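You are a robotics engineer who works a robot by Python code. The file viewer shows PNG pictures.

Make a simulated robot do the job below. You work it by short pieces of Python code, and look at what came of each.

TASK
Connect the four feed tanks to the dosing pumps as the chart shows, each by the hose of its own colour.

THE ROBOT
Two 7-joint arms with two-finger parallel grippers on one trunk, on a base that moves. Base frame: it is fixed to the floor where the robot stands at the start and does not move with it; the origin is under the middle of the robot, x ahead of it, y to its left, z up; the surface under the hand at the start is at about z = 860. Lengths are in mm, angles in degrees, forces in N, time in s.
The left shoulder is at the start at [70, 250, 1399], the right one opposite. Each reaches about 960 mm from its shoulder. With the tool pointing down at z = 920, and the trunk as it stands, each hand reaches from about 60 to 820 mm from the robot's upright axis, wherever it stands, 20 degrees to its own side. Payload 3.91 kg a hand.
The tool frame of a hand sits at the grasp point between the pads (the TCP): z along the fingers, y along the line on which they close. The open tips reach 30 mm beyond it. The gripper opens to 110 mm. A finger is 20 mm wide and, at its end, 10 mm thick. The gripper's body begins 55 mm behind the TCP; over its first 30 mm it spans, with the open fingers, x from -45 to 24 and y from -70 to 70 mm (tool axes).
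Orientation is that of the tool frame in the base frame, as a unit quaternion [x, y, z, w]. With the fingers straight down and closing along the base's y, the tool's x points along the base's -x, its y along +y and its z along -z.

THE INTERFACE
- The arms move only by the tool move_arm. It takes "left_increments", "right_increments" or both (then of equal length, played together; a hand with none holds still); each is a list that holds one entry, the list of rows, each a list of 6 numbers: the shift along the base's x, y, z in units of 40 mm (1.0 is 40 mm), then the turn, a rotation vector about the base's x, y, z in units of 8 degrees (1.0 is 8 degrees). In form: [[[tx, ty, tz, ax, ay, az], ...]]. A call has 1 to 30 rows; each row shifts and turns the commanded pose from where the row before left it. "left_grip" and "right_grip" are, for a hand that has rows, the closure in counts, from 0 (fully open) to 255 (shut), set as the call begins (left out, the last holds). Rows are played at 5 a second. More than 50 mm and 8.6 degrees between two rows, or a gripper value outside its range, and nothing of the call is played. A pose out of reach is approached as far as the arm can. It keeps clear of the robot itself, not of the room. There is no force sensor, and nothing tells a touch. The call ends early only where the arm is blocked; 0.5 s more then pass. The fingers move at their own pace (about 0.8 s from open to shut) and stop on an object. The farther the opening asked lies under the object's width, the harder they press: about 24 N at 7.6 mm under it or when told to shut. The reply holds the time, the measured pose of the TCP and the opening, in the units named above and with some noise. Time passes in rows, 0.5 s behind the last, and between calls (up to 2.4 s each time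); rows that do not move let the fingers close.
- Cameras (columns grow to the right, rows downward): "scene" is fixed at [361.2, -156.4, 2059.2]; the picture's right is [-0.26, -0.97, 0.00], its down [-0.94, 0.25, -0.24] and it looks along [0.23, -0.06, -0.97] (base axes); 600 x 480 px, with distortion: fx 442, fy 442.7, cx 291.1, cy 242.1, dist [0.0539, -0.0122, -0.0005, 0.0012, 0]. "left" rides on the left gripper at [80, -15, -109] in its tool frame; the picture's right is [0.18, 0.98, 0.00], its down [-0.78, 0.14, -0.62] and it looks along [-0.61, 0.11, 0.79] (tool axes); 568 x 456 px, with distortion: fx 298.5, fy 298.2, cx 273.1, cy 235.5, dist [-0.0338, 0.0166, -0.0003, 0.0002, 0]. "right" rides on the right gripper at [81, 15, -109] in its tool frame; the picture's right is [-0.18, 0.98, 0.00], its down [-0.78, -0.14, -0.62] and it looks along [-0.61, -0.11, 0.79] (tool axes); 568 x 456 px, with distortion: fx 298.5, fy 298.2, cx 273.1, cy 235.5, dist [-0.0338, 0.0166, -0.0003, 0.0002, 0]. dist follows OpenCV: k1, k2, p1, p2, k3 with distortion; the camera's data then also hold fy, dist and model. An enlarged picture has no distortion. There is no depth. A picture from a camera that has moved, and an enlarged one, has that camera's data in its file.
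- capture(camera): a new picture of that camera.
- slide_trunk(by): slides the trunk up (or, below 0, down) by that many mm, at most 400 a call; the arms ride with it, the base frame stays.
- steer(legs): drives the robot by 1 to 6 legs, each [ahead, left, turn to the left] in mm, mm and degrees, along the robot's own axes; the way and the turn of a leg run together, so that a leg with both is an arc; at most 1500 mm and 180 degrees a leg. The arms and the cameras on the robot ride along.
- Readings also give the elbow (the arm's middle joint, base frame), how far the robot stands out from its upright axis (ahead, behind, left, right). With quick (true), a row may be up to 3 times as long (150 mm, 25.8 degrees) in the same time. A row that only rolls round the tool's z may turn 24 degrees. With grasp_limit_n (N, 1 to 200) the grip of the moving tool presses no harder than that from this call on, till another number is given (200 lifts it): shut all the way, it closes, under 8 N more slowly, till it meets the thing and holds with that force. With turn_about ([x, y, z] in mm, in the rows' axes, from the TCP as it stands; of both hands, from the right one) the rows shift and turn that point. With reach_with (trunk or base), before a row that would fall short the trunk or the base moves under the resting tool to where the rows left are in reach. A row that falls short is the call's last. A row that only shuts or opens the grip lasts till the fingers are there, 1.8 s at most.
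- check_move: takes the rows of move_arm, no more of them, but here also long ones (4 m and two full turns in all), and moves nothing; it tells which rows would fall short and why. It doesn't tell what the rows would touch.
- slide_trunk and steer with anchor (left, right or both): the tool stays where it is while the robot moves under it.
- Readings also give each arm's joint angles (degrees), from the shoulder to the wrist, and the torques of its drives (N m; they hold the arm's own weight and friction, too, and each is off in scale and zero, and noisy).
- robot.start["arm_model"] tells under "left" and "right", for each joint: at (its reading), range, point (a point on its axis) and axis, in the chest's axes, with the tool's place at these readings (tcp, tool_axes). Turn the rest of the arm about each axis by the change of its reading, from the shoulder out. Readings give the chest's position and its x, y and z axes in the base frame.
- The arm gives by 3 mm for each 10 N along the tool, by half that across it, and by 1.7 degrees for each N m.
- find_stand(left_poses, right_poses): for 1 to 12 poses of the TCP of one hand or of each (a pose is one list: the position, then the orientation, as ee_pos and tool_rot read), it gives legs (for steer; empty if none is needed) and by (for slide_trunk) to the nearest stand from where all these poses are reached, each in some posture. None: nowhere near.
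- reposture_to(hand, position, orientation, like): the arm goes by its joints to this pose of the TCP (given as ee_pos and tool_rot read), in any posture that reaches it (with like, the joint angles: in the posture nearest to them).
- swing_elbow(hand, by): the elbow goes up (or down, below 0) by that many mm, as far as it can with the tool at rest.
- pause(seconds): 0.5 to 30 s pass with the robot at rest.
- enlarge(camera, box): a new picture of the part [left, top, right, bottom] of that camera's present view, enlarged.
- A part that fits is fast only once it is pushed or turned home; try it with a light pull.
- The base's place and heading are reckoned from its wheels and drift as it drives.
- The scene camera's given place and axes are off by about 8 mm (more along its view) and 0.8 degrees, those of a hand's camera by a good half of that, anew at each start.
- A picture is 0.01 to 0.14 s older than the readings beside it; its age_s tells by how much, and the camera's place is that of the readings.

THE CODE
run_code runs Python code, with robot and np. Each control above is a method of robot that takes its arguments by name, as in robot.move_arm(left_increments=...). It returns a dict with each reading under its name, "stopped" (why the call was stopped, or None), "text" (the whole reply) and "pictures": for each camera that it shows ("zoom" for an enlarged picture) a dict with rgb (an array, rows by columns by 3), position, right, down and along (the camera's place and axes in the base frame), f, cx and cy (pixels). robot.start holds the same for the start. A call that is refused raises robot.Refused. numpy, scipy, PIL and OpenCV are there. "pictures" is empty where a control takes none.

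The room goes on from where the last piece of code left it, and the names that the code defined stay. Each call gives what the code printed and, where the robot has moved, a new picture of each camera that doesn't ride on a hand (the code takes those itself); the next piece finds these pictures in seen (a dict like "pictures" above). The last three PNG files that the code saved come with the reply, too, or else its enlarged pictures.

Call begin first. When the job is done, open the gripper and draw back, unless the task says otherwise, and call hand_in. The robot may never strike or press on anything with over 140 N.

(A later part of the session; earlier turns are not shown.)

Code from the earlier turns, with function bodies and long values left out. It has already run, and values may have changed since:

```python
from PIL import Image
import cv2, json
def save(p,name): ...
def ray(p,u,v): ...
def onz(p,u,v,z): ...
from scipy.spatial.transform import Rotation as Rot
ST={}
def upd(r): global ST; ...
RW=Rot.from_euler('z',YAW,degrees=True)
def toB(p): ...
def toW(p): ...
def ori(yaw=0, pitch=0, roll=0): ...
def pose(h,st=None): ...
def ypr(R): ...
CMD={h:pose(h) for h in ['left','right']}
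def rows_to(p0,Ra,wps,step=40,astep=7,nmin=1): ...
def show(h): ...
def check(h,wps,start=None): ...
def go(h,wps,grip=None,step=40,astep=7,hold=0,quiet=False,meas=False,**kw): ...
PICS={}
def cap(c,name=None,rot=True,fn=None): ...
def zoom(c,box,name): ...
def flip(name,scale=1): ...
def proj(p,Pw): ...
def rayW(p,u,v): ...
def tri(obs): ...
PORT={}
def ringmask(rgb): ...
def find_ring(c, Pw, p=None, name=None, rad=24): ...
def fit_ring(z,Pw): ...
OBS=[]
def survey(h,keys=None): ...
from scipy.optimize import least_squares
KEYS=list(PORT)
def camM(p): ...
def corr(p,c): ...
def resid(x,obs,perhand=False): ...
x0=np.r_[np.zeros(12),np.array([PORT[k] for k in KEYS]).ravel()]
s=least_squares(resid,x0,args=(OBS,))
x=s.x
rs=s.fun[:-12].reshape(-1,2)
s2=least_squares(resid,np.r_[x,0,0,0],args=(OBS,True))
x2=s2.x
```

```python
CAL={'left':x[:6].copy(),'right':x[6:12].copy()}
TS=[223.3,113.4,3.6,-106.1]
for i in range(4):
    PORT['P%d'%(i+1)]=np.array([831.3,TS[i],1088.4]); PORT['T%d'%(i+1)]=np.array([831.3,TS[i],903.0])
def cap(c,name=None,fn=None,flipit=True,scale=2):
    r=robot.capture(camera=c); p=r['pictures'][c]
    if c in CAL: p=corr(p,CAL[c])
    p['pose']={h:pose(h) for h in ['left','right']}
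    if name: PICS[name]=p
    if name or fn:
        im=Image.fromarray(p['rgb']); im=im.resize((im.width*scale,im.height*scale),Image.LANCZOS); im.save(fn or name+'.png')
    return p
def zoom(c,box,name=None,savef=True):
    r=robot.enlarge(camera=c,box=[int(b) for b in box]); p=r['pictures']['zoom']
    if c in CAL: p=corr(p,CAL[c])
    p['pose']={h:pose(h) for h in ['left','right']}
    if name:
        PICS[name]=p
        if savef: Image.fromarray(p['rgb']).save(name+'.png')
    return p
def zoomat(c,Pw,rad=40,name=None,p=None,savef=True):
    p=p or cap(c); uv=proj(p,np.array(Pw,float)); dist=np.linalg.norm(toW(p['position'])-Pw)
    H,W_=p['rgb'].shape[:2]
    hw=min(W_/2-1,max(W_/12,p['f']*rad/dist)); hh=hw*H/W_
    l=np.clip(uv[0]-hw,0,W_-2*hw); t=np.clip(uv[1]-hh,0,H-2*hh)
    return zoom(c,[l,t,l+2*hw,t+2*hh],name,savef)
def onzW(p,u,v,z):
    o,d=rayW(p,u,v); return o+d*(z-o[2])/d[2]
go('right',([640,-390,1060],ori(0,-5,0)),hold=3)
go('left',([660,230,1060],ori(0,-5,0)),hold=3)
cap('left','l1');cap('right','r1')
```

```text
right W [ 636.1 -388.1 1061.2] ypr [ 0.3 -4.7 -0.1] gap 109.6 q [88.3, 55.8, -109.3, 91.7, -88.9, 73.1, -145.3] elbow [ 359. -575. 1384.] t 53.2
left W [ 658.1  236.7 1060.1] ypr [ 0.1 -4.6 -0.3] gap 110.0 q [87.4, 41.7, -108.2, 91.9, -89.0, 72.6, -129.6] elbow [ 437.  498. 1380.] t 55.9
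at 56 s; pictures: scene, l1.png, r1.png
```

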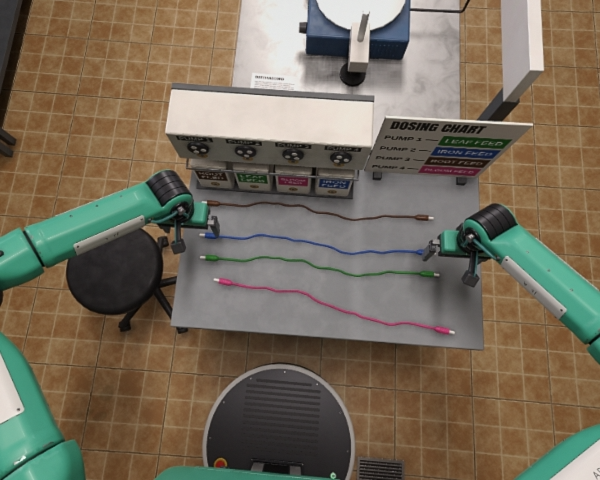

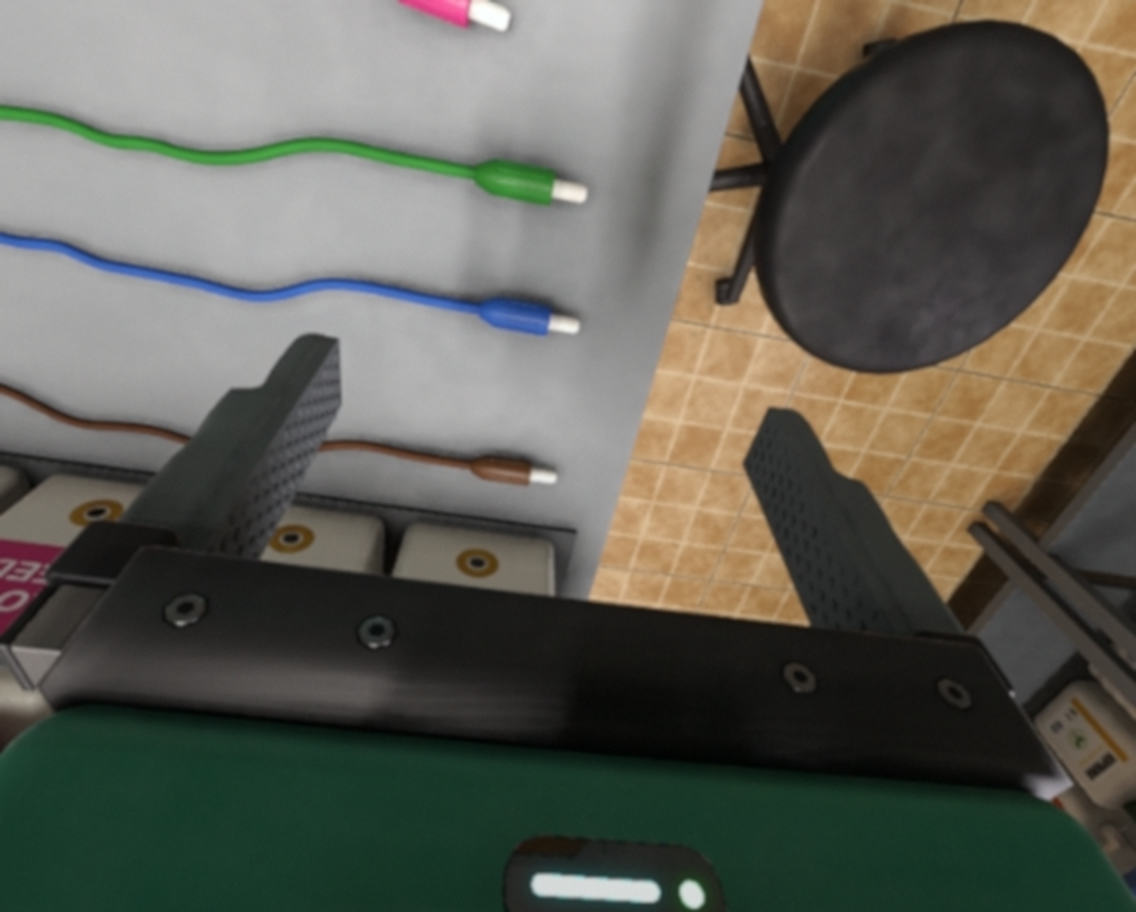

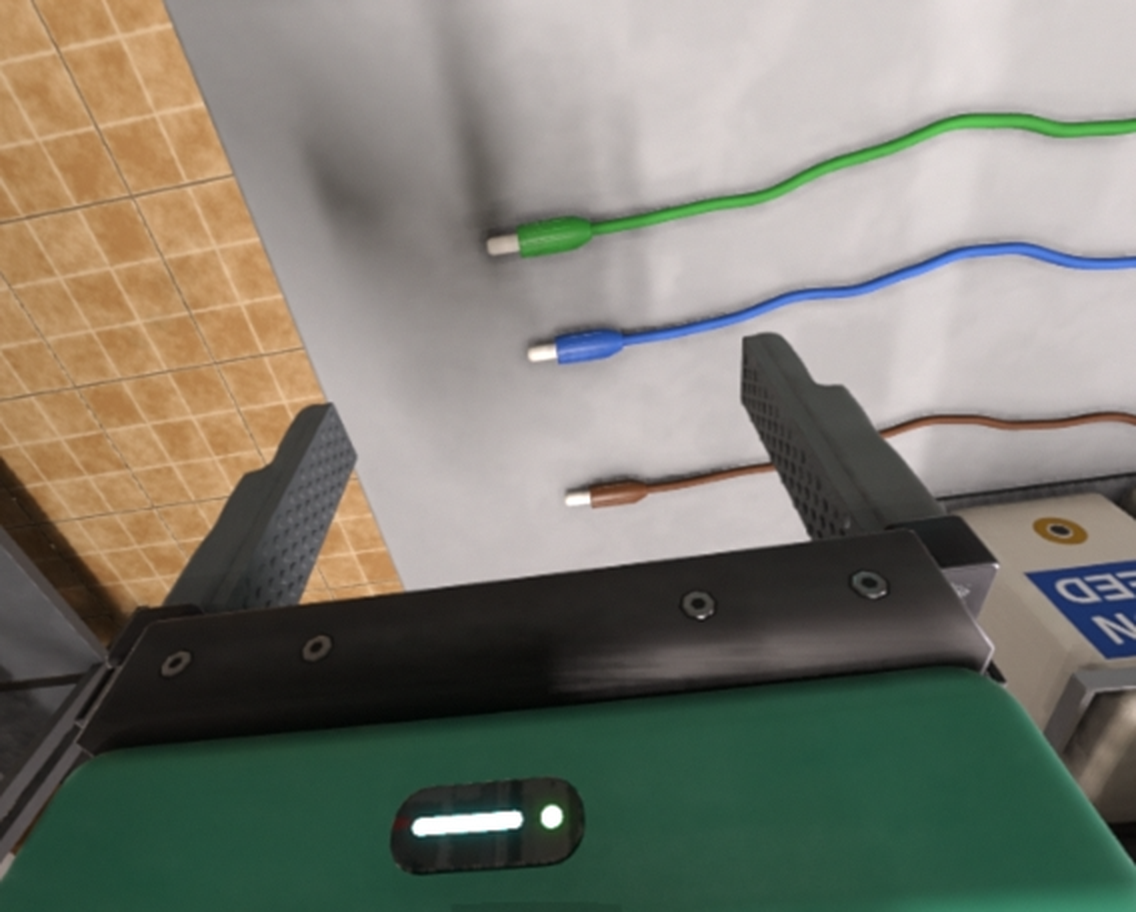

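```python
l1=PICS['l1']
g=onzW(l1,530/2,185/2,868); print(g)
zoomat('left',g,40,'ga')
go('left',([560,230,990],ori(0,15,0)),hold=3)
zoomat('left',g,40,'gb')
cap('left','l2')
```

```text
[624.73 221.71 868.  ]
left W [560.9 233.3 992.8] ypr [ 0.1 14.9  0. ] gap 110.0 q [80.4, 50.3, -115.5, 115.9, -128.4, 60.4, -99.5] elbow [ 390.  543. 1345.] t 57.8
at 58 s; pictures: scene, ga.png, gb.png, l2.png
```

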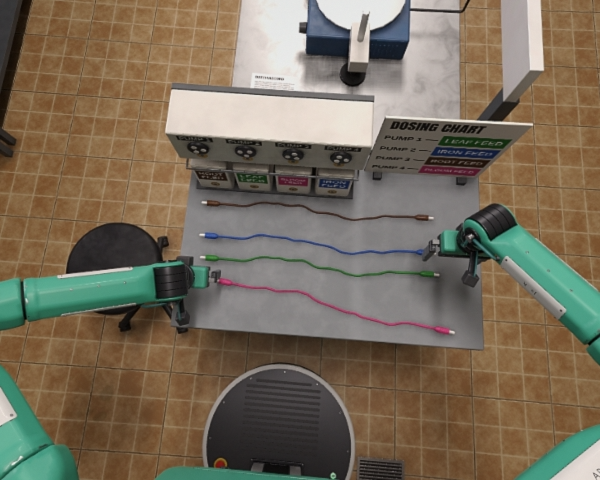

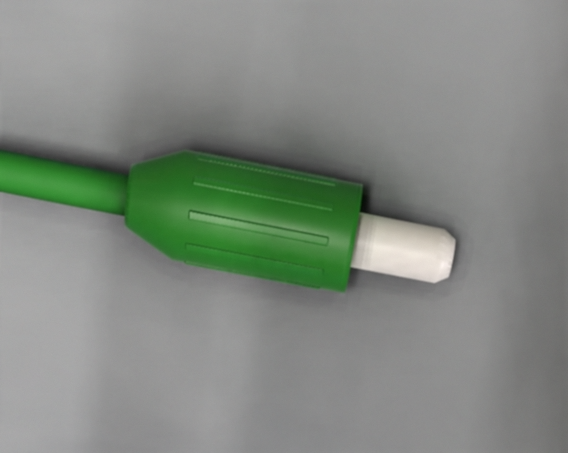

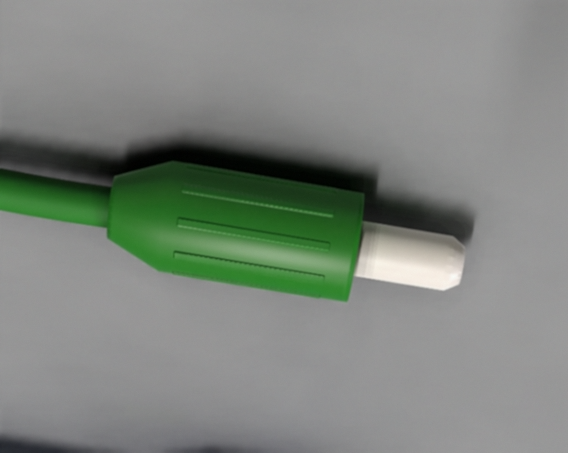

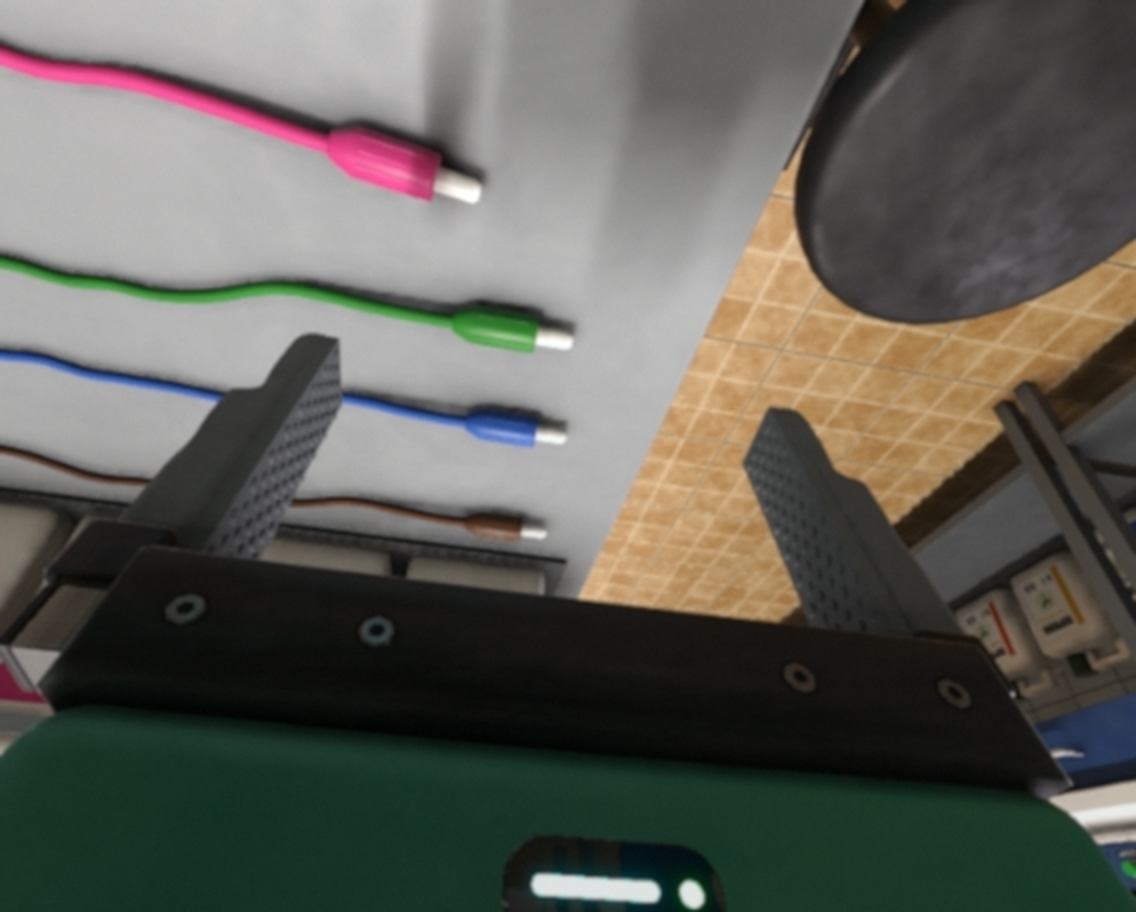

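```python
ga,gb=PICS['ga'],PICS['gb']
pts=dict(tip=((452,256),(462,264)),tipch=((439,255),(448,262)),sh=((354,237.5),(355.5,247)),cone=((183,206),(168,217)),rear=((127,192),(110,206)))
Q={}
for k,(a,b_) in pts.items():
    X,e=tri([(ga,a),(gb,b_)]); Q[k]=X; print(k,X,np.round(e,2))
for k in Q: print(k,np.linalg.norm(Q[k]-Q['sh']))
for p,a,b_ in [(ga,(363,184),(345,291)),(gb,(364,193),(347,301)),(ga,(362,213),(351,268)),(gb,(365,223),(355,277)),(ga,(128,174),(122,215))]:
    o,d1=rayW(p,*a);o,d2=rayW(p,*b_); print(np.linalg.norm(d1-d2)*np.linalg.norm(o-Q['sh']))
print(np.linalg.norm(toW(ga['position'])-Q['sh']))
```

```text
tip [623.44 247.88 870.5 ] [0.22 0.22]
tipch [623.68 245.83 870.28] [0.22 0.22]
sh [623.5  232.05 870.61] [0.21 0.21]
cone [623.73 204.77 870.63] [0.28 0.28]
rear [623.27 196.18 870.92] [0.03 0.03]
tip 15.823264571361692
tipch 13.778420354386695
sh 0.0
cone 27.286795725386664
rear 35.87354163048067
15.513463153055088
15.532288595437203
8.038692524931736
7.812102180589832
5.836174847864288
305.656294805435
at 58 s; pictures: none, as the robot has not moved
```

```python
go('left',([680,130,990],ori(0,35,0)),grip=170,hold=3)
check('right',[([700,-200,1080],ori(80,35,0))])
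go('right',([700,-200,1080],ori(80,35,0)),hold=3)
cap('right','r2')
cap('left','l3')
```

```text
left W [678.5 133.3 992.6] ypr [-0.3 35.1  0.1] gap 36.5 q [76.5, 33.2, -111.1, 101.0, -147.7, 60.9, -87.1] elbow [ 454.  450. 1312.] t 59.3
right hand would fall short: row 2, 3 (row 2: joint 7 at its end (1 is at the shoulder); short by 53.0 mm and 23.0 degrees; another posture of the arm reaches the last pose; with reach_with the robot looks for a place from which the rows are in reach)
right W [ 661.1 -313.5 1068.9] ypr [32.  10.9  6.7] gap 109.6 q [84.3, 55.0, -103.3, 95.8, -90.0, 60.3, -172.1] elbow [ 359. -570. 1369.] t 60.8
at 61 s; pictures: scene, r2.png, l3.png
```

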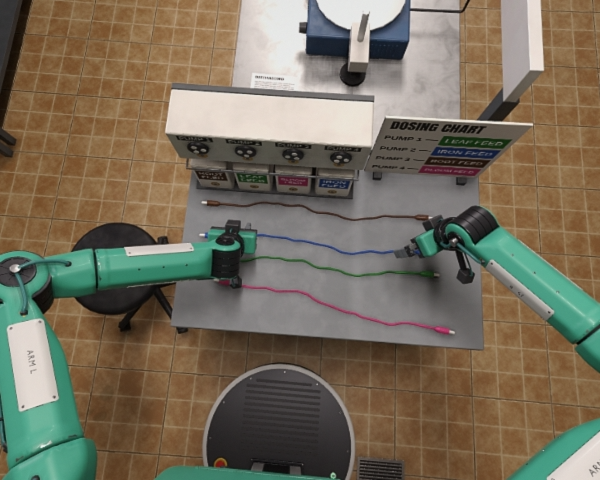

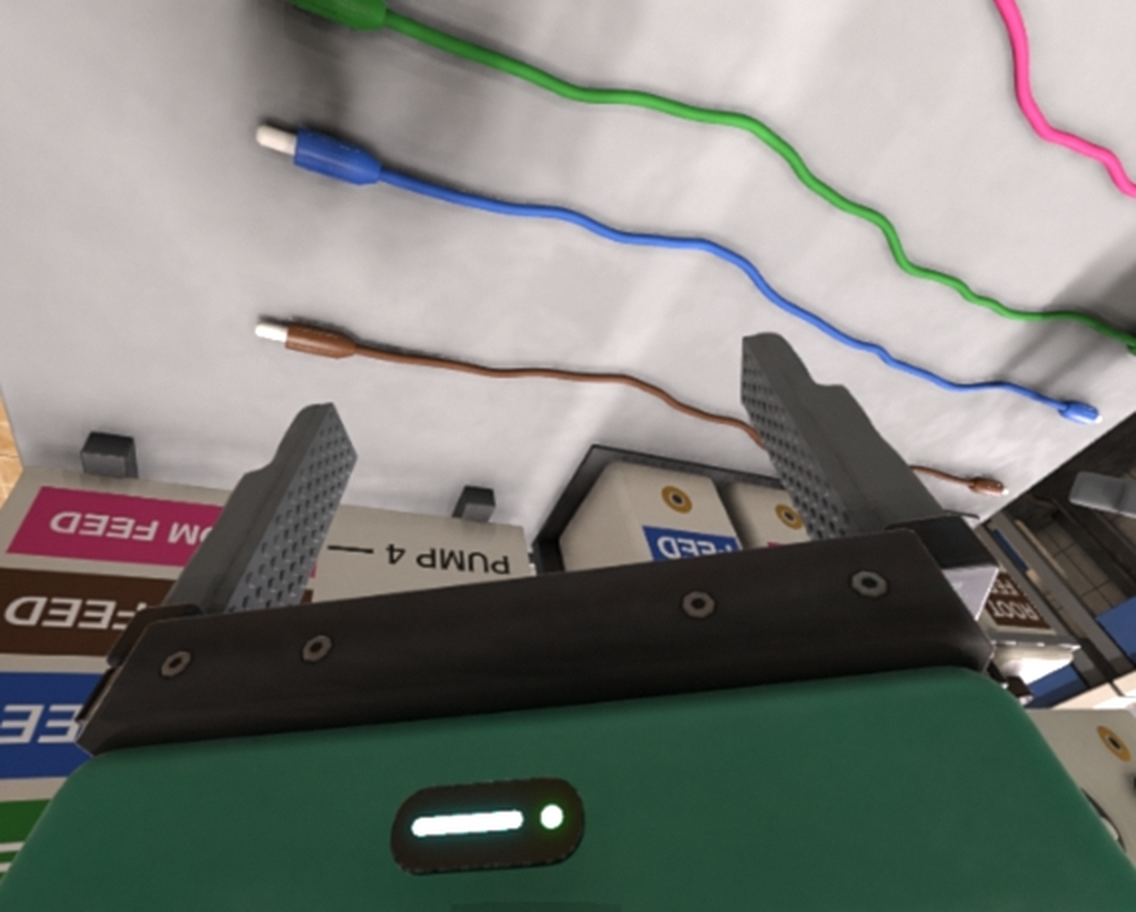

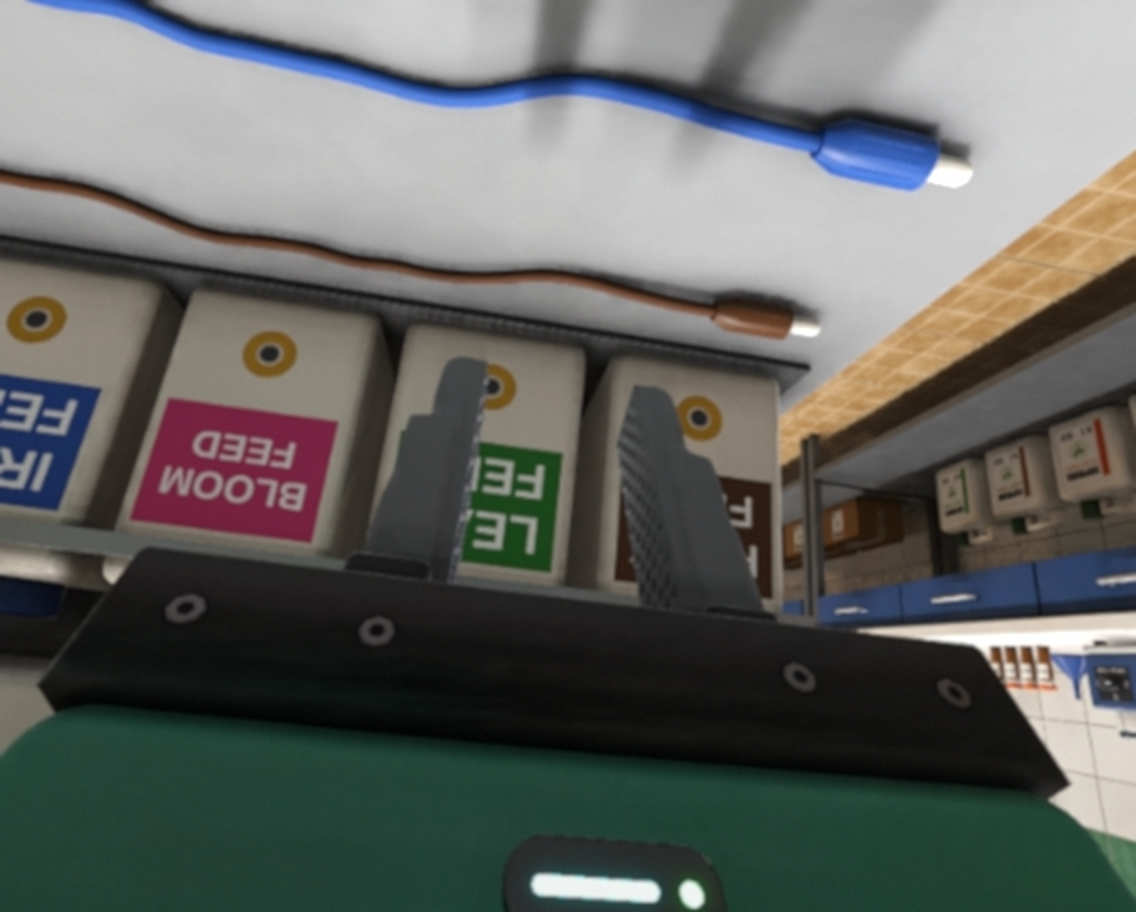

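```python
print(ST['text'][:300])
CMD['right']=pose('right')
l3=PICS['l3']; v1c=corr(PICS['v1'],CAL['left'])
def line2(obs):
    A=[];b_=[]
    for p,(u,v) in obs:
        o,d=rayW(p,u,v); A.append([d[2],-d[0]]); b_.append(d[2]*o[0]-d[0]*o[2])
    return np.linalg.lstsq(np.array(A),np.array(b_),rcond=None)[0]
print('rail lower',line2([(l3,(50,264)),(v1c,(567.5-700/2,455.5-632/2))]))
print('rail upper',line2([(l3,(50,277)),(v1c,(567.5-700/2,455.5-616/2))]))
def rayT(p,h,u,v):
    o,d=rayW(p,u,v); P,R=p['pose'][h]; return R.inv().apply(o-P),R.inv().apply(d)
for uv in [(140,548),(975,648),(38,685),(1070,785),(487,361),(452,358),(636,386),(665,388),(618,435),(433,415),(405,417)]:
    o,d=rayT(l3,'left',uv[0]/2,uv[1]/2); print(uv,'z=-55',o+d*(-55-o[2])/d[2],'x=24',o+d*(24-o[0])/d[0],'x=10',o+d*(10-o[0])/d[0],'z=30',o+d*(30-o[2])/d[2])
l1=PICS['l1']
for k,uv in dict(br_tip=(557,478),br_sh=(530,474),br_rear=(471,466),plate=(576,530)).items(): print(k,onzW(l1,uv[0]/2,uv[1]/2,870.6))
r2=PICS['r2']
for k,uv in dict(br_tip=(255,329),br_sh=(288,335),br_rear=(356,350),foot1=(112,433),foot2=(480,487),chart=(300,500)).items(): print(k,onzW(r2,uv[0]/2,uv[1]/2,870.6 if 'br' in k else 863))
# kinematics
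AM=robot.start['arm_model']
def fk(h,q):
    m=AM[h]; Rr=np.eye(3); t=np.zeros(3); pts=[]
    for i in range(7):
        a=np.array(m['axis'][i]); a/=np.linalg.norm(a); p=np.array(m['point'][i])
        pts.append(Rr@p+t)
        Ri=Rot.from_rotvec(a*np.radians(q[i]-m['at'][i])).as_matrix()
        t=t+Rr@(p-Ri@p); Rr=Rr@Ri
    return Rr@np.array(m['tcp'])+t, Rr@np.array(m['tool_axes']).T, pts
def chestW(st=None):
    st=st or ST; return toW(st['chest position']), RW.inv().as_matrix()@np.array(st['chest axes']).T
for h in ['left','right']:
    c,M=chestW(); p,R,pts=fk(h,ST[h+'_joint angles']); print(h,c+M@p,pose(h)[0],ypr(Rot.from_matrix(M@R)),ypr(pose(h)[1]))
```

```text
time_s: 60.8
left_ee_pos: [685.4, -95.2, 992.1]
left_tool_rot: [0.16, 0.94, -0.05, 0.297]
left_finger_gap: 36.5
left_joint angles: [76.5, 33.2, -111.1, 101.0, -147.7, 60.8, -87.1]
left_joint torques: [24.84, -0.76, 10.28, 0.61, -0.48, -0.2, -0.2]
left_elbow: [579.9, 272.5, 1310.8]
right_ee_pos: [523
rail lower [841.85 995.61]
rail upper [ 840.76 1007.24]
(140, 548) z=-55 [ 22.69 -55.36 -55.  ] x=24 [ 24.   -54.46 -56.13] x=10 [ 10.   -64.04 -44.03] z=30 [ -75.66 -122.67   30.  ]
(975, 648) z=-55 [ 23.06  53.1  -55.  ] x=24 [ 24.    51.96 -55.81] x=10 [ 10.    68.93 -43.63] z=30 [-74.65 171.49  30.  ]
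(38, 685) z=-55 [-10.69 -77.75 -55.  ] x=24 [ 24.   -54.18 -73.96] x=10 [ 10.   -63.7  -66.31] z=30 [-166.2  -183.41   30.  ]
(1070, 785) z=-55 [-10.08  93.94 -55.  ] x=24 [ 24.    52.39 -73.75] x=10 [ 10.    69.46 -66.05] z=30 [-164.54  282.26   30.  ]
(487, 361) z=-55 [ 54.25 -17.43 -55.  ] x=24 [ 24.   -19.04   3.02] x=10 [ 10.   -19.79  29.87] z=30 [  9.93 -19.8   30.  ]
(452, 358) z=-55 [ 53.99 -20.63 -55.  ] x=24 [ 24.   -25.89   1.95] x=10 [ 10.   -28.34  28.53] z=30 [  9.23 -28.48  30.  ]
(636, 386) z=-55 [ 54.14  -3.28 -55.  ] x=24 [24.   11.52  2.56] x=10 [10.   18.4  29.29] z=30 [ 9.63 18.58 30.  ]
(665, 388) z=-55 [ 54.42  -0.52 -55.  ] x=24 [24.   17.84  3.73] x=10 [10.   26.3  30.76] z=30 [10.39 26.06 30.  ]
(618, 435) z=-55 [ 48.42  -3.59 -55.  ] x=24 [ 24.     6.   -16.78] x=10 [10.   11.5   5.14] z=30 [-5.88 17.74 30.  ]
(433, 415) z=-55 [ 47.5  -21.98 -55.  ] x=24 [ 24.   -26.25 -19.25] x=10 [ 10.   -28.8    2.04] z=30 [ -8.38 -32.14  30.  ]
(405, 417) z=-55 [ 46.78 -24.69 -55.  ] x=24 [ 24.   -30.59 -21.1 ] x=10 [ 10.   -34.22  -0.26] z=30 [-10.33 -39.49  30.  ]
br_tip [782.57 264.03 870.6 ]
br_sh [782.54 247.37 870.6 ]
br_rear [783.   211.51 870.6 ]
plate [820.07 283.53 870.6 ]
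br_tip [ 786.1  -400.04  870.6 ]
br_sh [ 785.38 -383.29  870.6 ]
br_rear [ 785.62 -346.66  870.6 ]
foot1 [ 892.21 -477.45  863.  ]
foot2 [ 892.19 -237.65  863.  ]
chart [ 933.91 -362.93  863.  ]
left [676.15 134.54 993.59] [679.05 133.13 992.1 ] [-0.28 35.28 -0.05] [-0.3  35.06  0.06]
right [ 657.23 -311.97 1071.74] [ 661.1  -313.55 1068.9 ] [32.1  11.27  6.64] [32.01 10.95  6.75]
at 61 s; pictures: none, as the robot has not moved
```

```python
from scipy import ndimage as ndi
HUE=dict(green=(40,75),blue=(100,125),pink=(155,178),brown=(2,16))
def cmask(rgb,col):
    im=cv2.GaussianBlur(rgb,(0,0),0.8); hsv=cv2.cvtColor(im,cv2.COLOR_RGB2HSV)
    lo,hi=HUE[col]; f=im.astype(float); chroma=f.max(2)-f.min(2)
    m=(hsv[...,0]>=lo)&(hsv[...,0]<=hi)&(hsv[...,1]>(70 if col!='brown' else 70))&(chroma>12)
    m=cv2.morphologyEx(m.astype(np.uint8),cv2.MORPH_CLOSE,np.ones((3,3),np.uint8))
    return ndi.binary_fill_holes(m)
def sdt(m):
    return np.where(m,-(ndi.distance_transform_edt(m)-0.5),ndi.distance_transform_edt(~m)-0.5)
BODY=[(0,7.8),(-27.3,7.8),(-36,3.6)]; TIP=[(0,4),(14,4),(16,2.6)]
def circles(S_,d,prof,n=48):
    a=np.cross(d,[0,0,1.]); a/=np.linalg.norm(a); b_=np.cross(d,a); th=np.arange(n)*2*np.pi/n
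    return np.concatenate([S_+s*d+r*(np.outer(np.cos(th),a)+np.outer(np.sin(th),b_)) for s,r in prof])
def dirv(yaw,el): 
    y,e=np.radians([yaw,el]); return np.array([np.cos(y)*np.cos(e),np.sin(y)*np.cos(e),np.sin(e)])
def hullsamples(p,S_,d,prof,N=160):
    uv=proj(p,circles(S_,d,prof)); idx=cv2.convexHull(uv.astype(np.float32),returnPoints=False)[:,0]
    j=np.r_[idx[1:],idx[0]]; L=np.linalg.norm(uv[j]-uv[idx],axis=1); c=np.r_[0,np.cumsum(L)]
    s=np.arange(N)*c[-1]/N; k=np.searchsorted(c,s,side='right')-1; w=(s-c[k])/np.maximum(L[k],1e-9)
    return idx[k],j[k],w
def fitplug(pics,col,S0,yaw,el=0,prior=None,prof=None,verbose=True,iters=(12,6,3,1.5,1.0)):
    prof=prof or BODY
    D=[sdt(cmask(p['rgb'],col)) for p in pics]; x=np.r_[S0,yaw,el].astype(float)
    for sc in iters:
        HS=[]
        for p,Dm in zip(pics,D):
            i,j,w=hullsamples(p,x[:3],dirv(*x[3:]),prof)
            uv=proj(p,circles(x[:3],dirv(*x[3:]),prof)); q=uv[i]*(1-w[:,None])+uv[j]*w[:,None]
            ok=(q[:,0]>2)&(q[:,0]<Dm.shape[1]-3)&(q[:,1]>2)&(q[:,1]<Dm.shape[0]-3)&~((i>=96)&(j>=96))
            HS.append((i[ok],j[ok],w[ok]))
        def res(x,raw=False):
            out=[]
            C=circles(x[:3],dirv(*x[3:]),prof)
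            for p,Dm,(i,j,w) in zip(pics,D,HS):
                uv=proj(p,C); q=uv[i]*(1-w[:,None])+uv[j]*w[:,None]
                out.append(ndi.map_coordinates(Dm,[q[:,1],q[:,0]],order=1,mode='nearest'))
            r=np.concatenate(out)
            if raw: return r
            r=np.sign(r)*np.sqrt(np.log1p((r/sc)**2))*min(sc,2)
            return np.r_[r,prior(x) if prior else []]
        x=least_squares(res,x,diff_step=None,x_scale=[1,1,1,2,2],jac=lambda x:np.array([(res(x+e)-res(x-e))/0.1 for e in np.eye(5)*0.05]).T).x
    r=res(x,True)
    if verbose: print('fit',col,x.round(2),'inl %.2f med %.2f'%((abs(r)<2).mean(),np.median(abs(r))))
    return x
def overlay(p,x,fn,extra=None):
    im=p['rgb'].copy(); d=dirv(*x[3:])
    for prof,c in [(BODY,(255,255,0)),(TIP,(255,0,0))]:
        uv=proj(p,circles(x[:3],d,prof)); h=cv2.convexHull((uv*16).astype(np.int32)); cv2.polylines(im,[h],True,c,1,cv2.LINE_AA,4)
    for P in (extra or []):
        for r_ in (4.5,12.5):
            uv=proj(p,circles(np.array(P),np.array([1.,0,0]),[(0,r_)])); cv2.polylines(im,[(uv*16).astype(np.int32)],True,(0,255,255),1,cv2.LINE_AA,4)
    if fn: Image.fromarray(im).save(fn)
    return im
ontable=lambda x:[(x[2]-870.6)*10,x[4]*5]
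xg=fitplug([ga,gb],'green',[625,230,870],92)
xa=fitplug([ga],'green',[625,230,870],92); xb=fitplug([gb],'green',[625,230,870],92)
overlay(ga,xa,'o1.png');overlay(gb,xb,'o2.png');
```

```text
fit green [623.94 231.76 870.06  89.41  -1.77] inl 0.87 med 1.02
fit green [623.23 232.02 875.58  89.79  -0.84] inl 0.99 med 0.44
fit green [621.27 231.52 873.48  88.89  -1.35] inl 0.98 med 0.35
at 61 s; pictures: o1.png, o2.png
```

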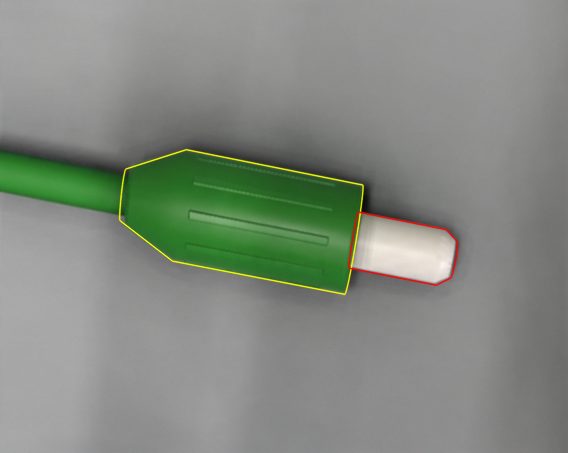

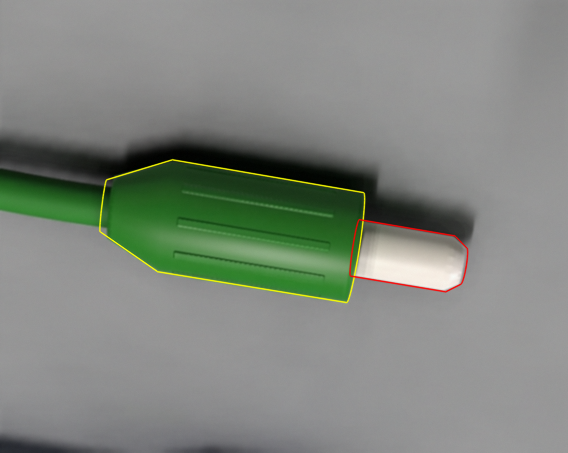

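```python
BODY=[(0,7.95),(-27.1,7.95),(-35.3,3.7)]
def go(h,wps,grip=None,step=40,astep=7,hold=0,quiet=False,**kw):
    if isinstance(wps,tuple): wps=[wps]
    p0,Ra=pose(h)
    rows=rows_to(p0,Ra,wps,step,astep)+[[0]*6]*hold
    for i in range(0,len(rows),30):
        a={h+'_increments':[[list(map(float,x)) for x in rows[i:i+30]]]}
        if grip is not None: a[h+'_grip']=int(grip)
        r=upd(robot.move_arm(**a,**kw))
        extra=[l for l in r['text'].split('\n') if not any(l.startswith(k) for k in r.keys())]
        if extra: print('NOTE',extra)
        if r.get('stopped'): show(h); return False
    p,R=pose(h); e=np.linalg.norm(p-wps[-1][0]); ea=np.degrees((R*wps[-1][1].inv()).magnitude())
    if not quiet or e>12 or ea>3: show(h)
    if e>12 or ea>3: print('OFF TARGET',e,ea); return False
    return True
def reach(h,wps):
    if isinstance(wps,tuple): wps=[wps]
    p0,Ra=pose(h); rows=rows_to(p0,Ra,wps,step=100,astep=15)
    r=robot.check_move(**{h+'_increments':[[list(map(float,x)) for x in rows]]}); ok='every row is in reach' in r['text']
    if not ok: print(r['text'])
    return ok
def sgo(h,wps,**kw):
    assert reach(h,wps),'not in reach'
    assert go(h,wps,**kw),'move failed'
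def fine(h,P,R,tol=0.5,n=3,**kw):
    for i in range(n):
        p,Rm=pose(h)
        if np.linalg.norm(p-P)<tol and np.degrees((Rm*R.inv()).magnitude())<0.4: break
        assert go(h,(P,R),step=15,hold=1,quiet=True,**kw)
    show(h)
def rel(h,d,n=1,hold=0,grip=None,**kw):
    rows=[list(map(float,np.r_[toB(d)/n/40,0,0,0]))]*n+[[0.]*6]*hold
    a={h+'_increments':[rows]}
    if grip is not None: a[h+'_grip']=int(grip)
    r=upd(robot.move_arm(**a,**kw)); return r
def gapcount(g): return int(round(255*(1-g/110)))
def grasp_pose(S_,yaw,a=35,s=-12.5,clear=1.5):
    R=ori(yaw,a); d=dirv(yaw,0)
    tipc=np.array(S_,float)+s*d; tipc[2]=862.6+clear+10*np.sin(np.radians(a))
    return tipc-30*R.apply([0,0,1]),R
sgo('right',([620,-330,1100],ori(10,20)))
P,R=grasp_pose([782.6+3,247.4-2,870.6],55,38); print(P)
sgo('left',[([700,190,990],ori(30,38)),(P+[-30,0,70],R)],hold=2)
p=cap('left','l4'); z=zoomat('left',[782.6,235,870.6],40,'z4',p)
xb=fitplug([z],'brown',[782.6,247.4,870.6],90,prior=ontable); overlay(z,xb,'z4.png');
```

```text
right W [ 619.3 -327.8 1101.3] ypr [10.2 20.1  0.2] gap 109.6 q [86.2, 63.7, -104.0, 113.7, -114.0, 60.0, -133.3] elbow [ 309. -601. 1382.] t 62.8
[767.84 220.03 893.9 ]
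left W [735.5 219.7 961.4] ypr [55.  38.1  0. ] gap 36.5 q [69.5, 25.4, -101.7, 77.8, -139.9, 84.6, -57.9] elbow [ 471.  395. 1265.] t 65.1
fit brown [783.27 244.48 870.47  90.17   0.22] inl 0.82 med 1.07
at 65 s; pictures: scene, l4.png, z4.png
```

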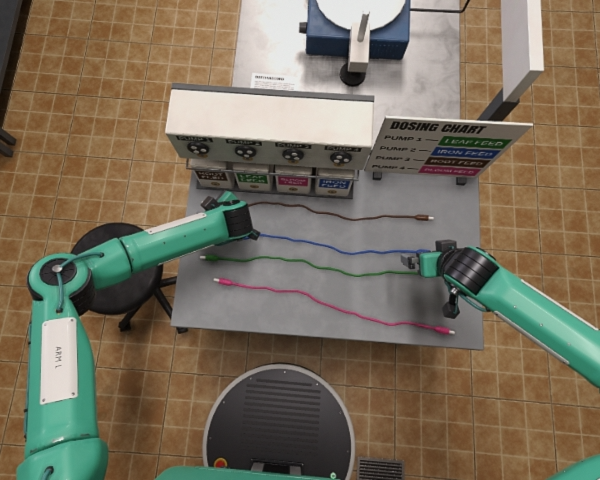

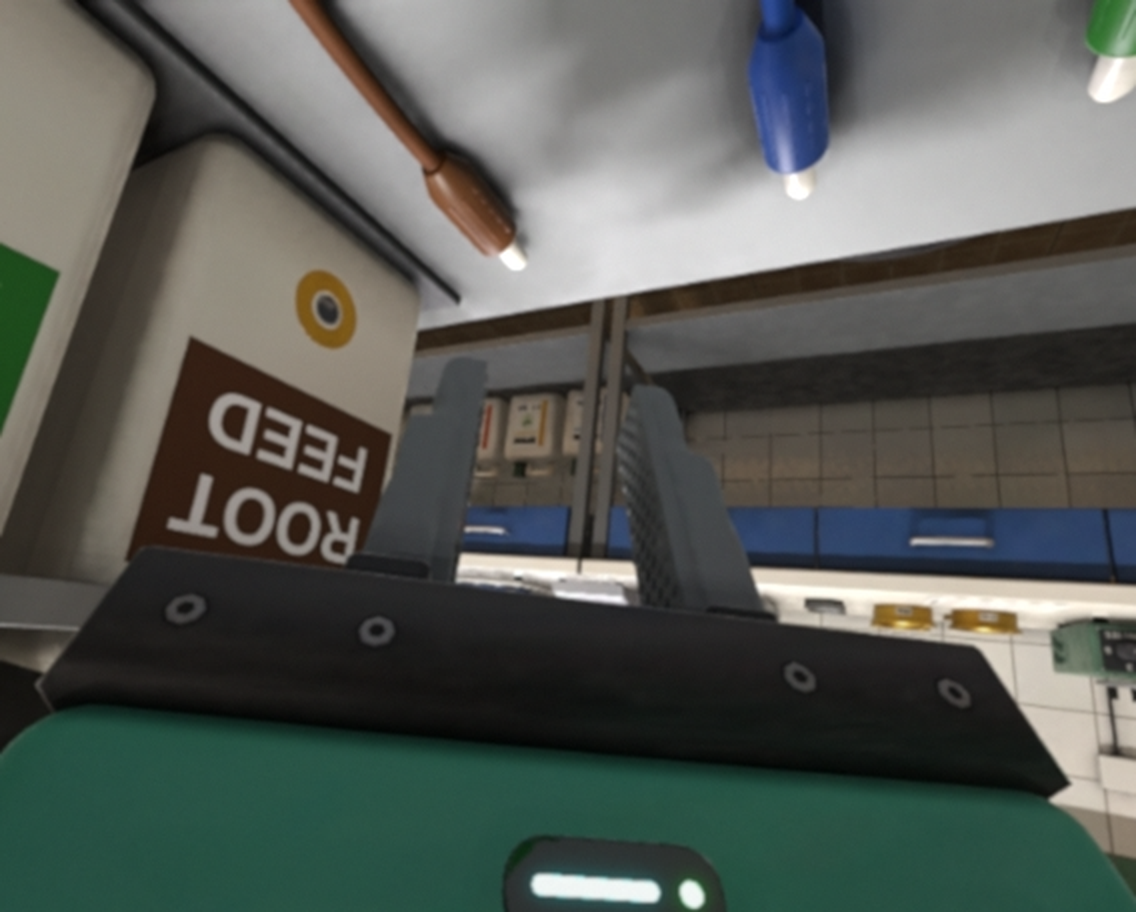

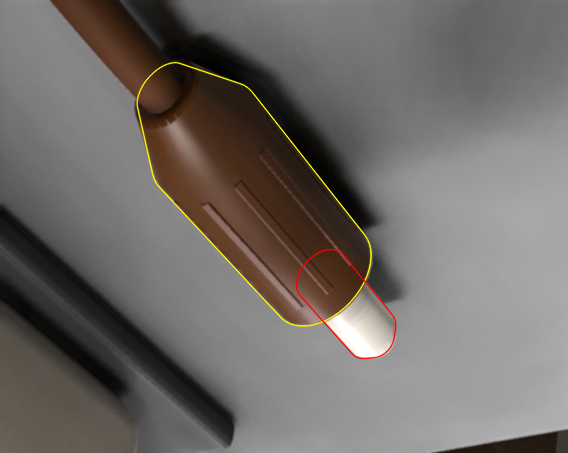

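```python
l4=PICS['l4']
fitplug([z],'brown',xb[:3],90); fitplug([ga,gb],'green',[625,230,870],92);fitplug([ga],'green',[625,230,870],92);fitplug([gb],'green',[625,230,870],92)
print('rail lower',line2([(l4,(10,288)),(v1c,(567.5-700/2,455.5-632/2))]))
print('rail upper',line2([(l4,(10,314)),(v1c,(567.5-700/2,455.5-616/2))]))
f=find_ring('left',PORT['T1'],l4); zz=corr(f[0],CAL['left']); o,d=rayW(zz,*f[1]); print('T1 seen',o+d*(831.3-o[0])/d[0],f[3])
print(tri([(l4,(461/2,301/2)),(PICS['l1'],(576/2,531/2)),(PICS['l3'],(810/2,368/2))]))
```

```text
fit brown [784.47 246.56 869.04  92.98   3.51] inl 0.89 med 0.63
fit green [623.98 231.79 870.06  89.49  -1.25] inl 0.82 med 0.56
fit green [623.89 231.5  869.94  89.27  -6.09] inl 0.95 med 0.50
fit green [624.31 231.1  869.78  85.54  -5.44] inl 0.96 med 0.44
rail lower [832.93 998.68]
rail upper [ 834.14 1009.34]
T1 seen [831.3  222.82 902.83] 13.14367037067834
(array([827.5 , 284.83, 863.03]), [np.float64(0.895435542519217), np.float64(0.7749655376978786), np.float64(0.8674822091334142)])
at 65 s; pictures: 220_zoom.png
```

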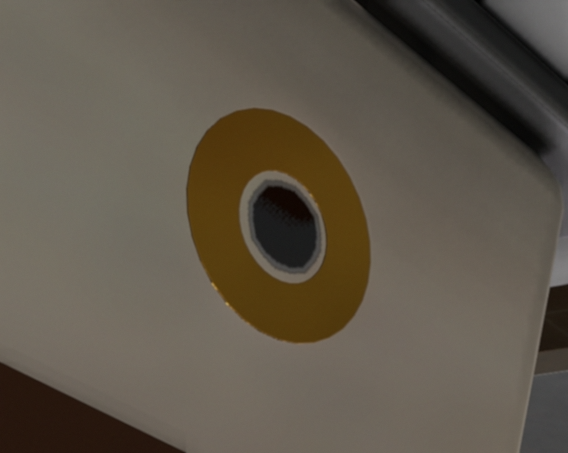

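```python
Sg=np.array([783.6,226.7,870.3])+18.8*dirv(55,0)
P,R=grasp_pose(Sg,55,38,clear=1.3)
sgo('left',(P+[-5,0,35],R),grip=gapcount(46),step=20)
fine('left',P+[0,0,12],R)
cap('left','l5')
```

```text
left W [771.2 215.6 930.1] ypr [55.  38.   0.2] gap 46.5 q [67.5, 19.9, -101.8, 65.0, -139.7, 78.7, -61.7] elbow [ 475.  362. 1251.] t 66.2
left W [775.9 216.6 905. ] ypr [55.1 38.1  0.2] gap 46.5 q [65.7, 17.9, -102.3, 59.8, -140.1, 75.7, -62.4] elbow [ 475.  350. 1240.] t 68.5
at 69 s; pictures: scene, l5.png
```

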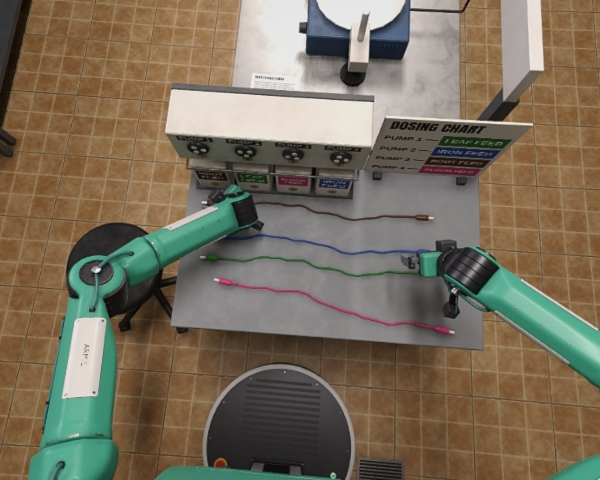

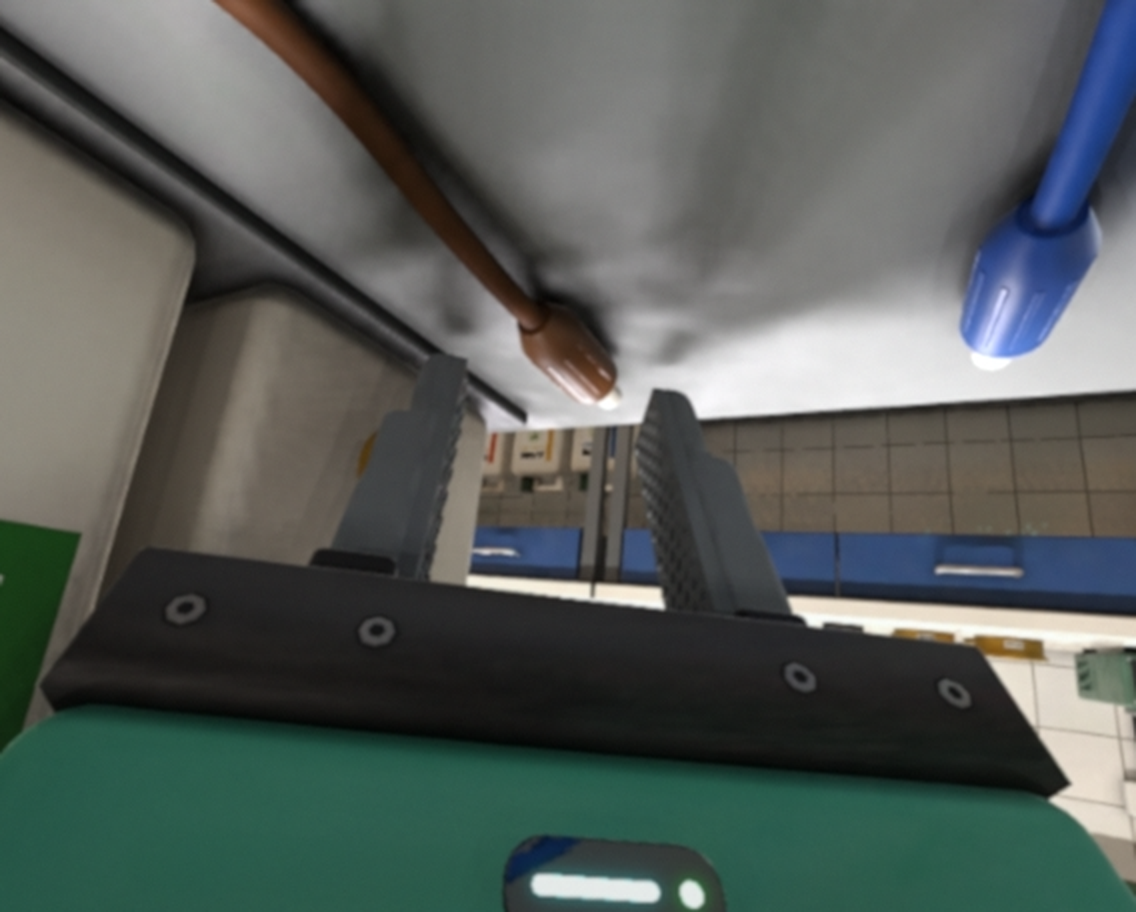

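```python
fine('left',P,R)
print(ST['left_joint torques'])
for g_ in [30,22]:
    rel('left',[0,0,0],grip=gapcount(g_),hold=1)
rel('left',[0,0,0],grip=255,hold=3); show('left')
def inhand(h,col,name='ih',guess=None,extra=None,rad=22,a=38):
    P_,R_=pose(h); p=cap(h)
    if guess is None:
        guess=INH[h]
    S0=P_+R_.apply(guess[0]); d0=R_.apply(guess[1])
    z=zoomat(h,S0-12*d0,rad,name,p,savef=False)
    def pr(x):
        s_=R_.inv().apply(x[:3]-P_); d=R_.inv().apply(dirv(*x[3:])); return [(s_[1]-YC[h])*1.0,d[1]*57*1.0]
    x=fitplug([z],col,S0,np.degrees(np.arctan2(d0[1],d0[0])),np.degrees(np.arcsin(d0[2])),prior=pr,iters=(20,10,5,2.5,1.5,1))
    s_=R_.inv().apply(x[:3]-P_); d=R_.inv().apply(dirv(*x[3:]))
    print(' in hand S',s_.round(2),'d',d.round(3),'a %.1f'%np.degrees(np.arctan2(d[2],-d[0])))
    overlay(z,x,name+'.png',extra); INH[h]=(s_,d); return x
YC={'left':-0.65,'right':0}
INH={'left':(R.inv().apply(Sg-P),R.inv().apply(dirv(55,0)))}
print(INH)
cap('left','l6')
xi=inhand('left','brown')
```

```text
left W [776.9 216.6 893.2] ypr [55.3 37.8  0.2] gap 46.5 q [64.8, 17.0, -102.4, 57.7, -140.1, 74.1, -62.7] elbow [ 476.  343. 1232.] t 70.3
[28.65, -1.52, 8.24, -0.64, -0.37, 0.05, -0.26]
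left W [778.3 215.9 894.1] ypr [55.2 37.7 -0. ] gap 14.8 q [64.8, 17.1, -102.4, 57.8, -140.1, 73.9, -62.6] elbow [ 475.  342. 1232.] t 77.7
{'left': (array([-10. ,  -0. ,  37.5]), array([-0.79, -0.  ,  0.62]))}
fit brown [803.91 259.13 865.27  58.39   2.86] inl 0.49 med 2.06
 in hand S [-22.07   3.73  53.45] d [-0.82  0.06  0.57] a 34.8
at 78 s; pictures: scene, l6.png, ih.png
```

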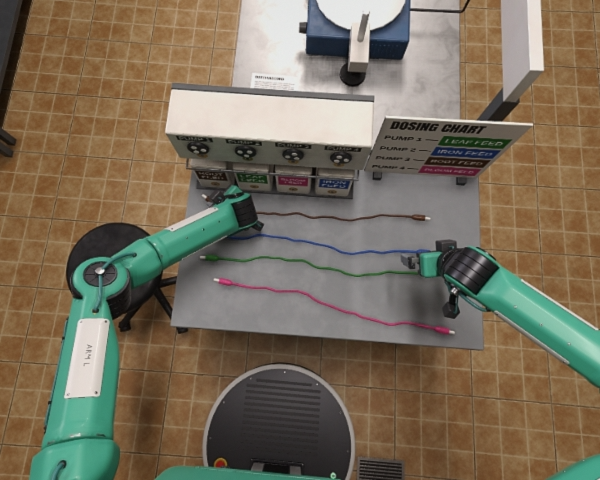

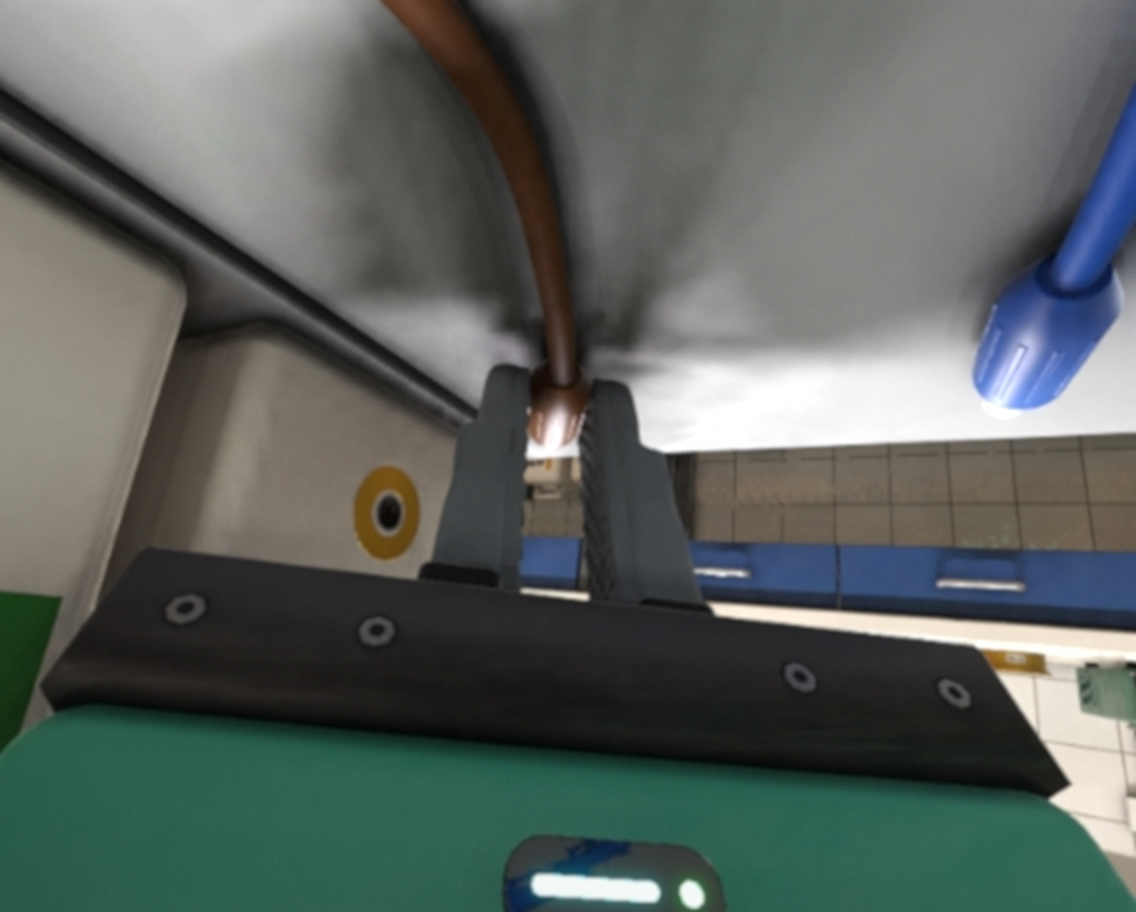

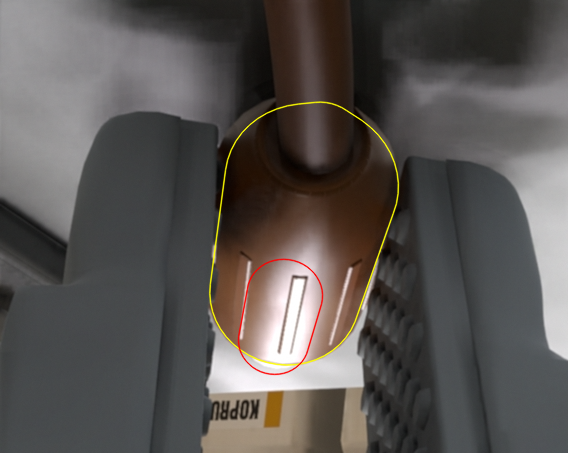

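```python
INH['left']=(R.inv().apply(Sg-P),R.inv().apply(dirv(55,0)))
def plug_to(h,S_,yaw=0,el=0):
    s_,d=INH[h]; a=np.degrees(np.arctan2(d[2],-d[0])); dy=np.degrees(np.arcsin(d[1]))
    R_=ori(yaw-dy,a+el); return np.array(S_,float)-R_.apply(s_),R_
def plug_now(h):
    P_,R_=pose(h); d=R_.apply(INH[h][1]); return np.r_[P_+R_.apply(INH[h][0]),np.degrees(np.arctan2(d[1],d[0])),np.degrees(np.arcsin(d[2]))]
p0,Ra=pose('left')
sgo('left',[(p0+[-12,-5,30],Ra),plug_to('left',[775,223,903])],step=15,astep=4)
for y_,pt,tc in [(60,50,[700,60,930]),(55,55,[700,60,930]),(50,50,[690,80,940])]:
    print(y_,reach('right',[([640,-150,1050],ori(30,40)),(tc,ori(y_,pt))]))
```

```text
left W [746.1 223.2 927.7] ypr [-0.3 37.7  0. ] gap 14.9 q [72.4, 36.1, -113.3, 84.9, -151.7, 43.5, -91.5] elbow [ 444.  466. 1291.] t 82.2
60 True
55 True
50 True
at 82 s; pictures: scene
```

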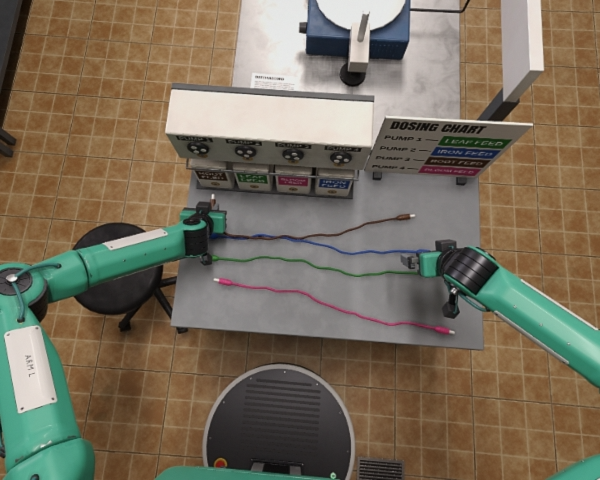

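```python
for y_,pt,tc in [(75,50,[740,40,960]),(70,45,[740,40,960]),(65,40,[740,40,960])]:
    print(y_,reach('right',[([640,-150,1050],ori(30,40)),(tc,ori(y_,pt))]))
sgo('right',[([640,-150,1050],ori(30,40)),([720,50,960],ori(60,48))],hold=2)
p=cap('right','r3')
xn=plug_now('left'); print(xn)
z=zoomat('right',[790,223,903],60,'z5',p); overlay(z,xn,'z5.png',[PORT['T1']]);
```

```text
75 True
70 True
65 True
right W [721.8  48.9 960.2] ypr [59.7 47.8 -0. ] gap 109.6 q [77.3, 14.6, -119.9, 75.1, -123.4, 8.3, -148.2] elbow [ 497. -337. 1306.] t 86.0
[776.39 224.01 902.78  -0.37  -0.24]
at 86 s; pictures: scene, r3.png, z5.png
```

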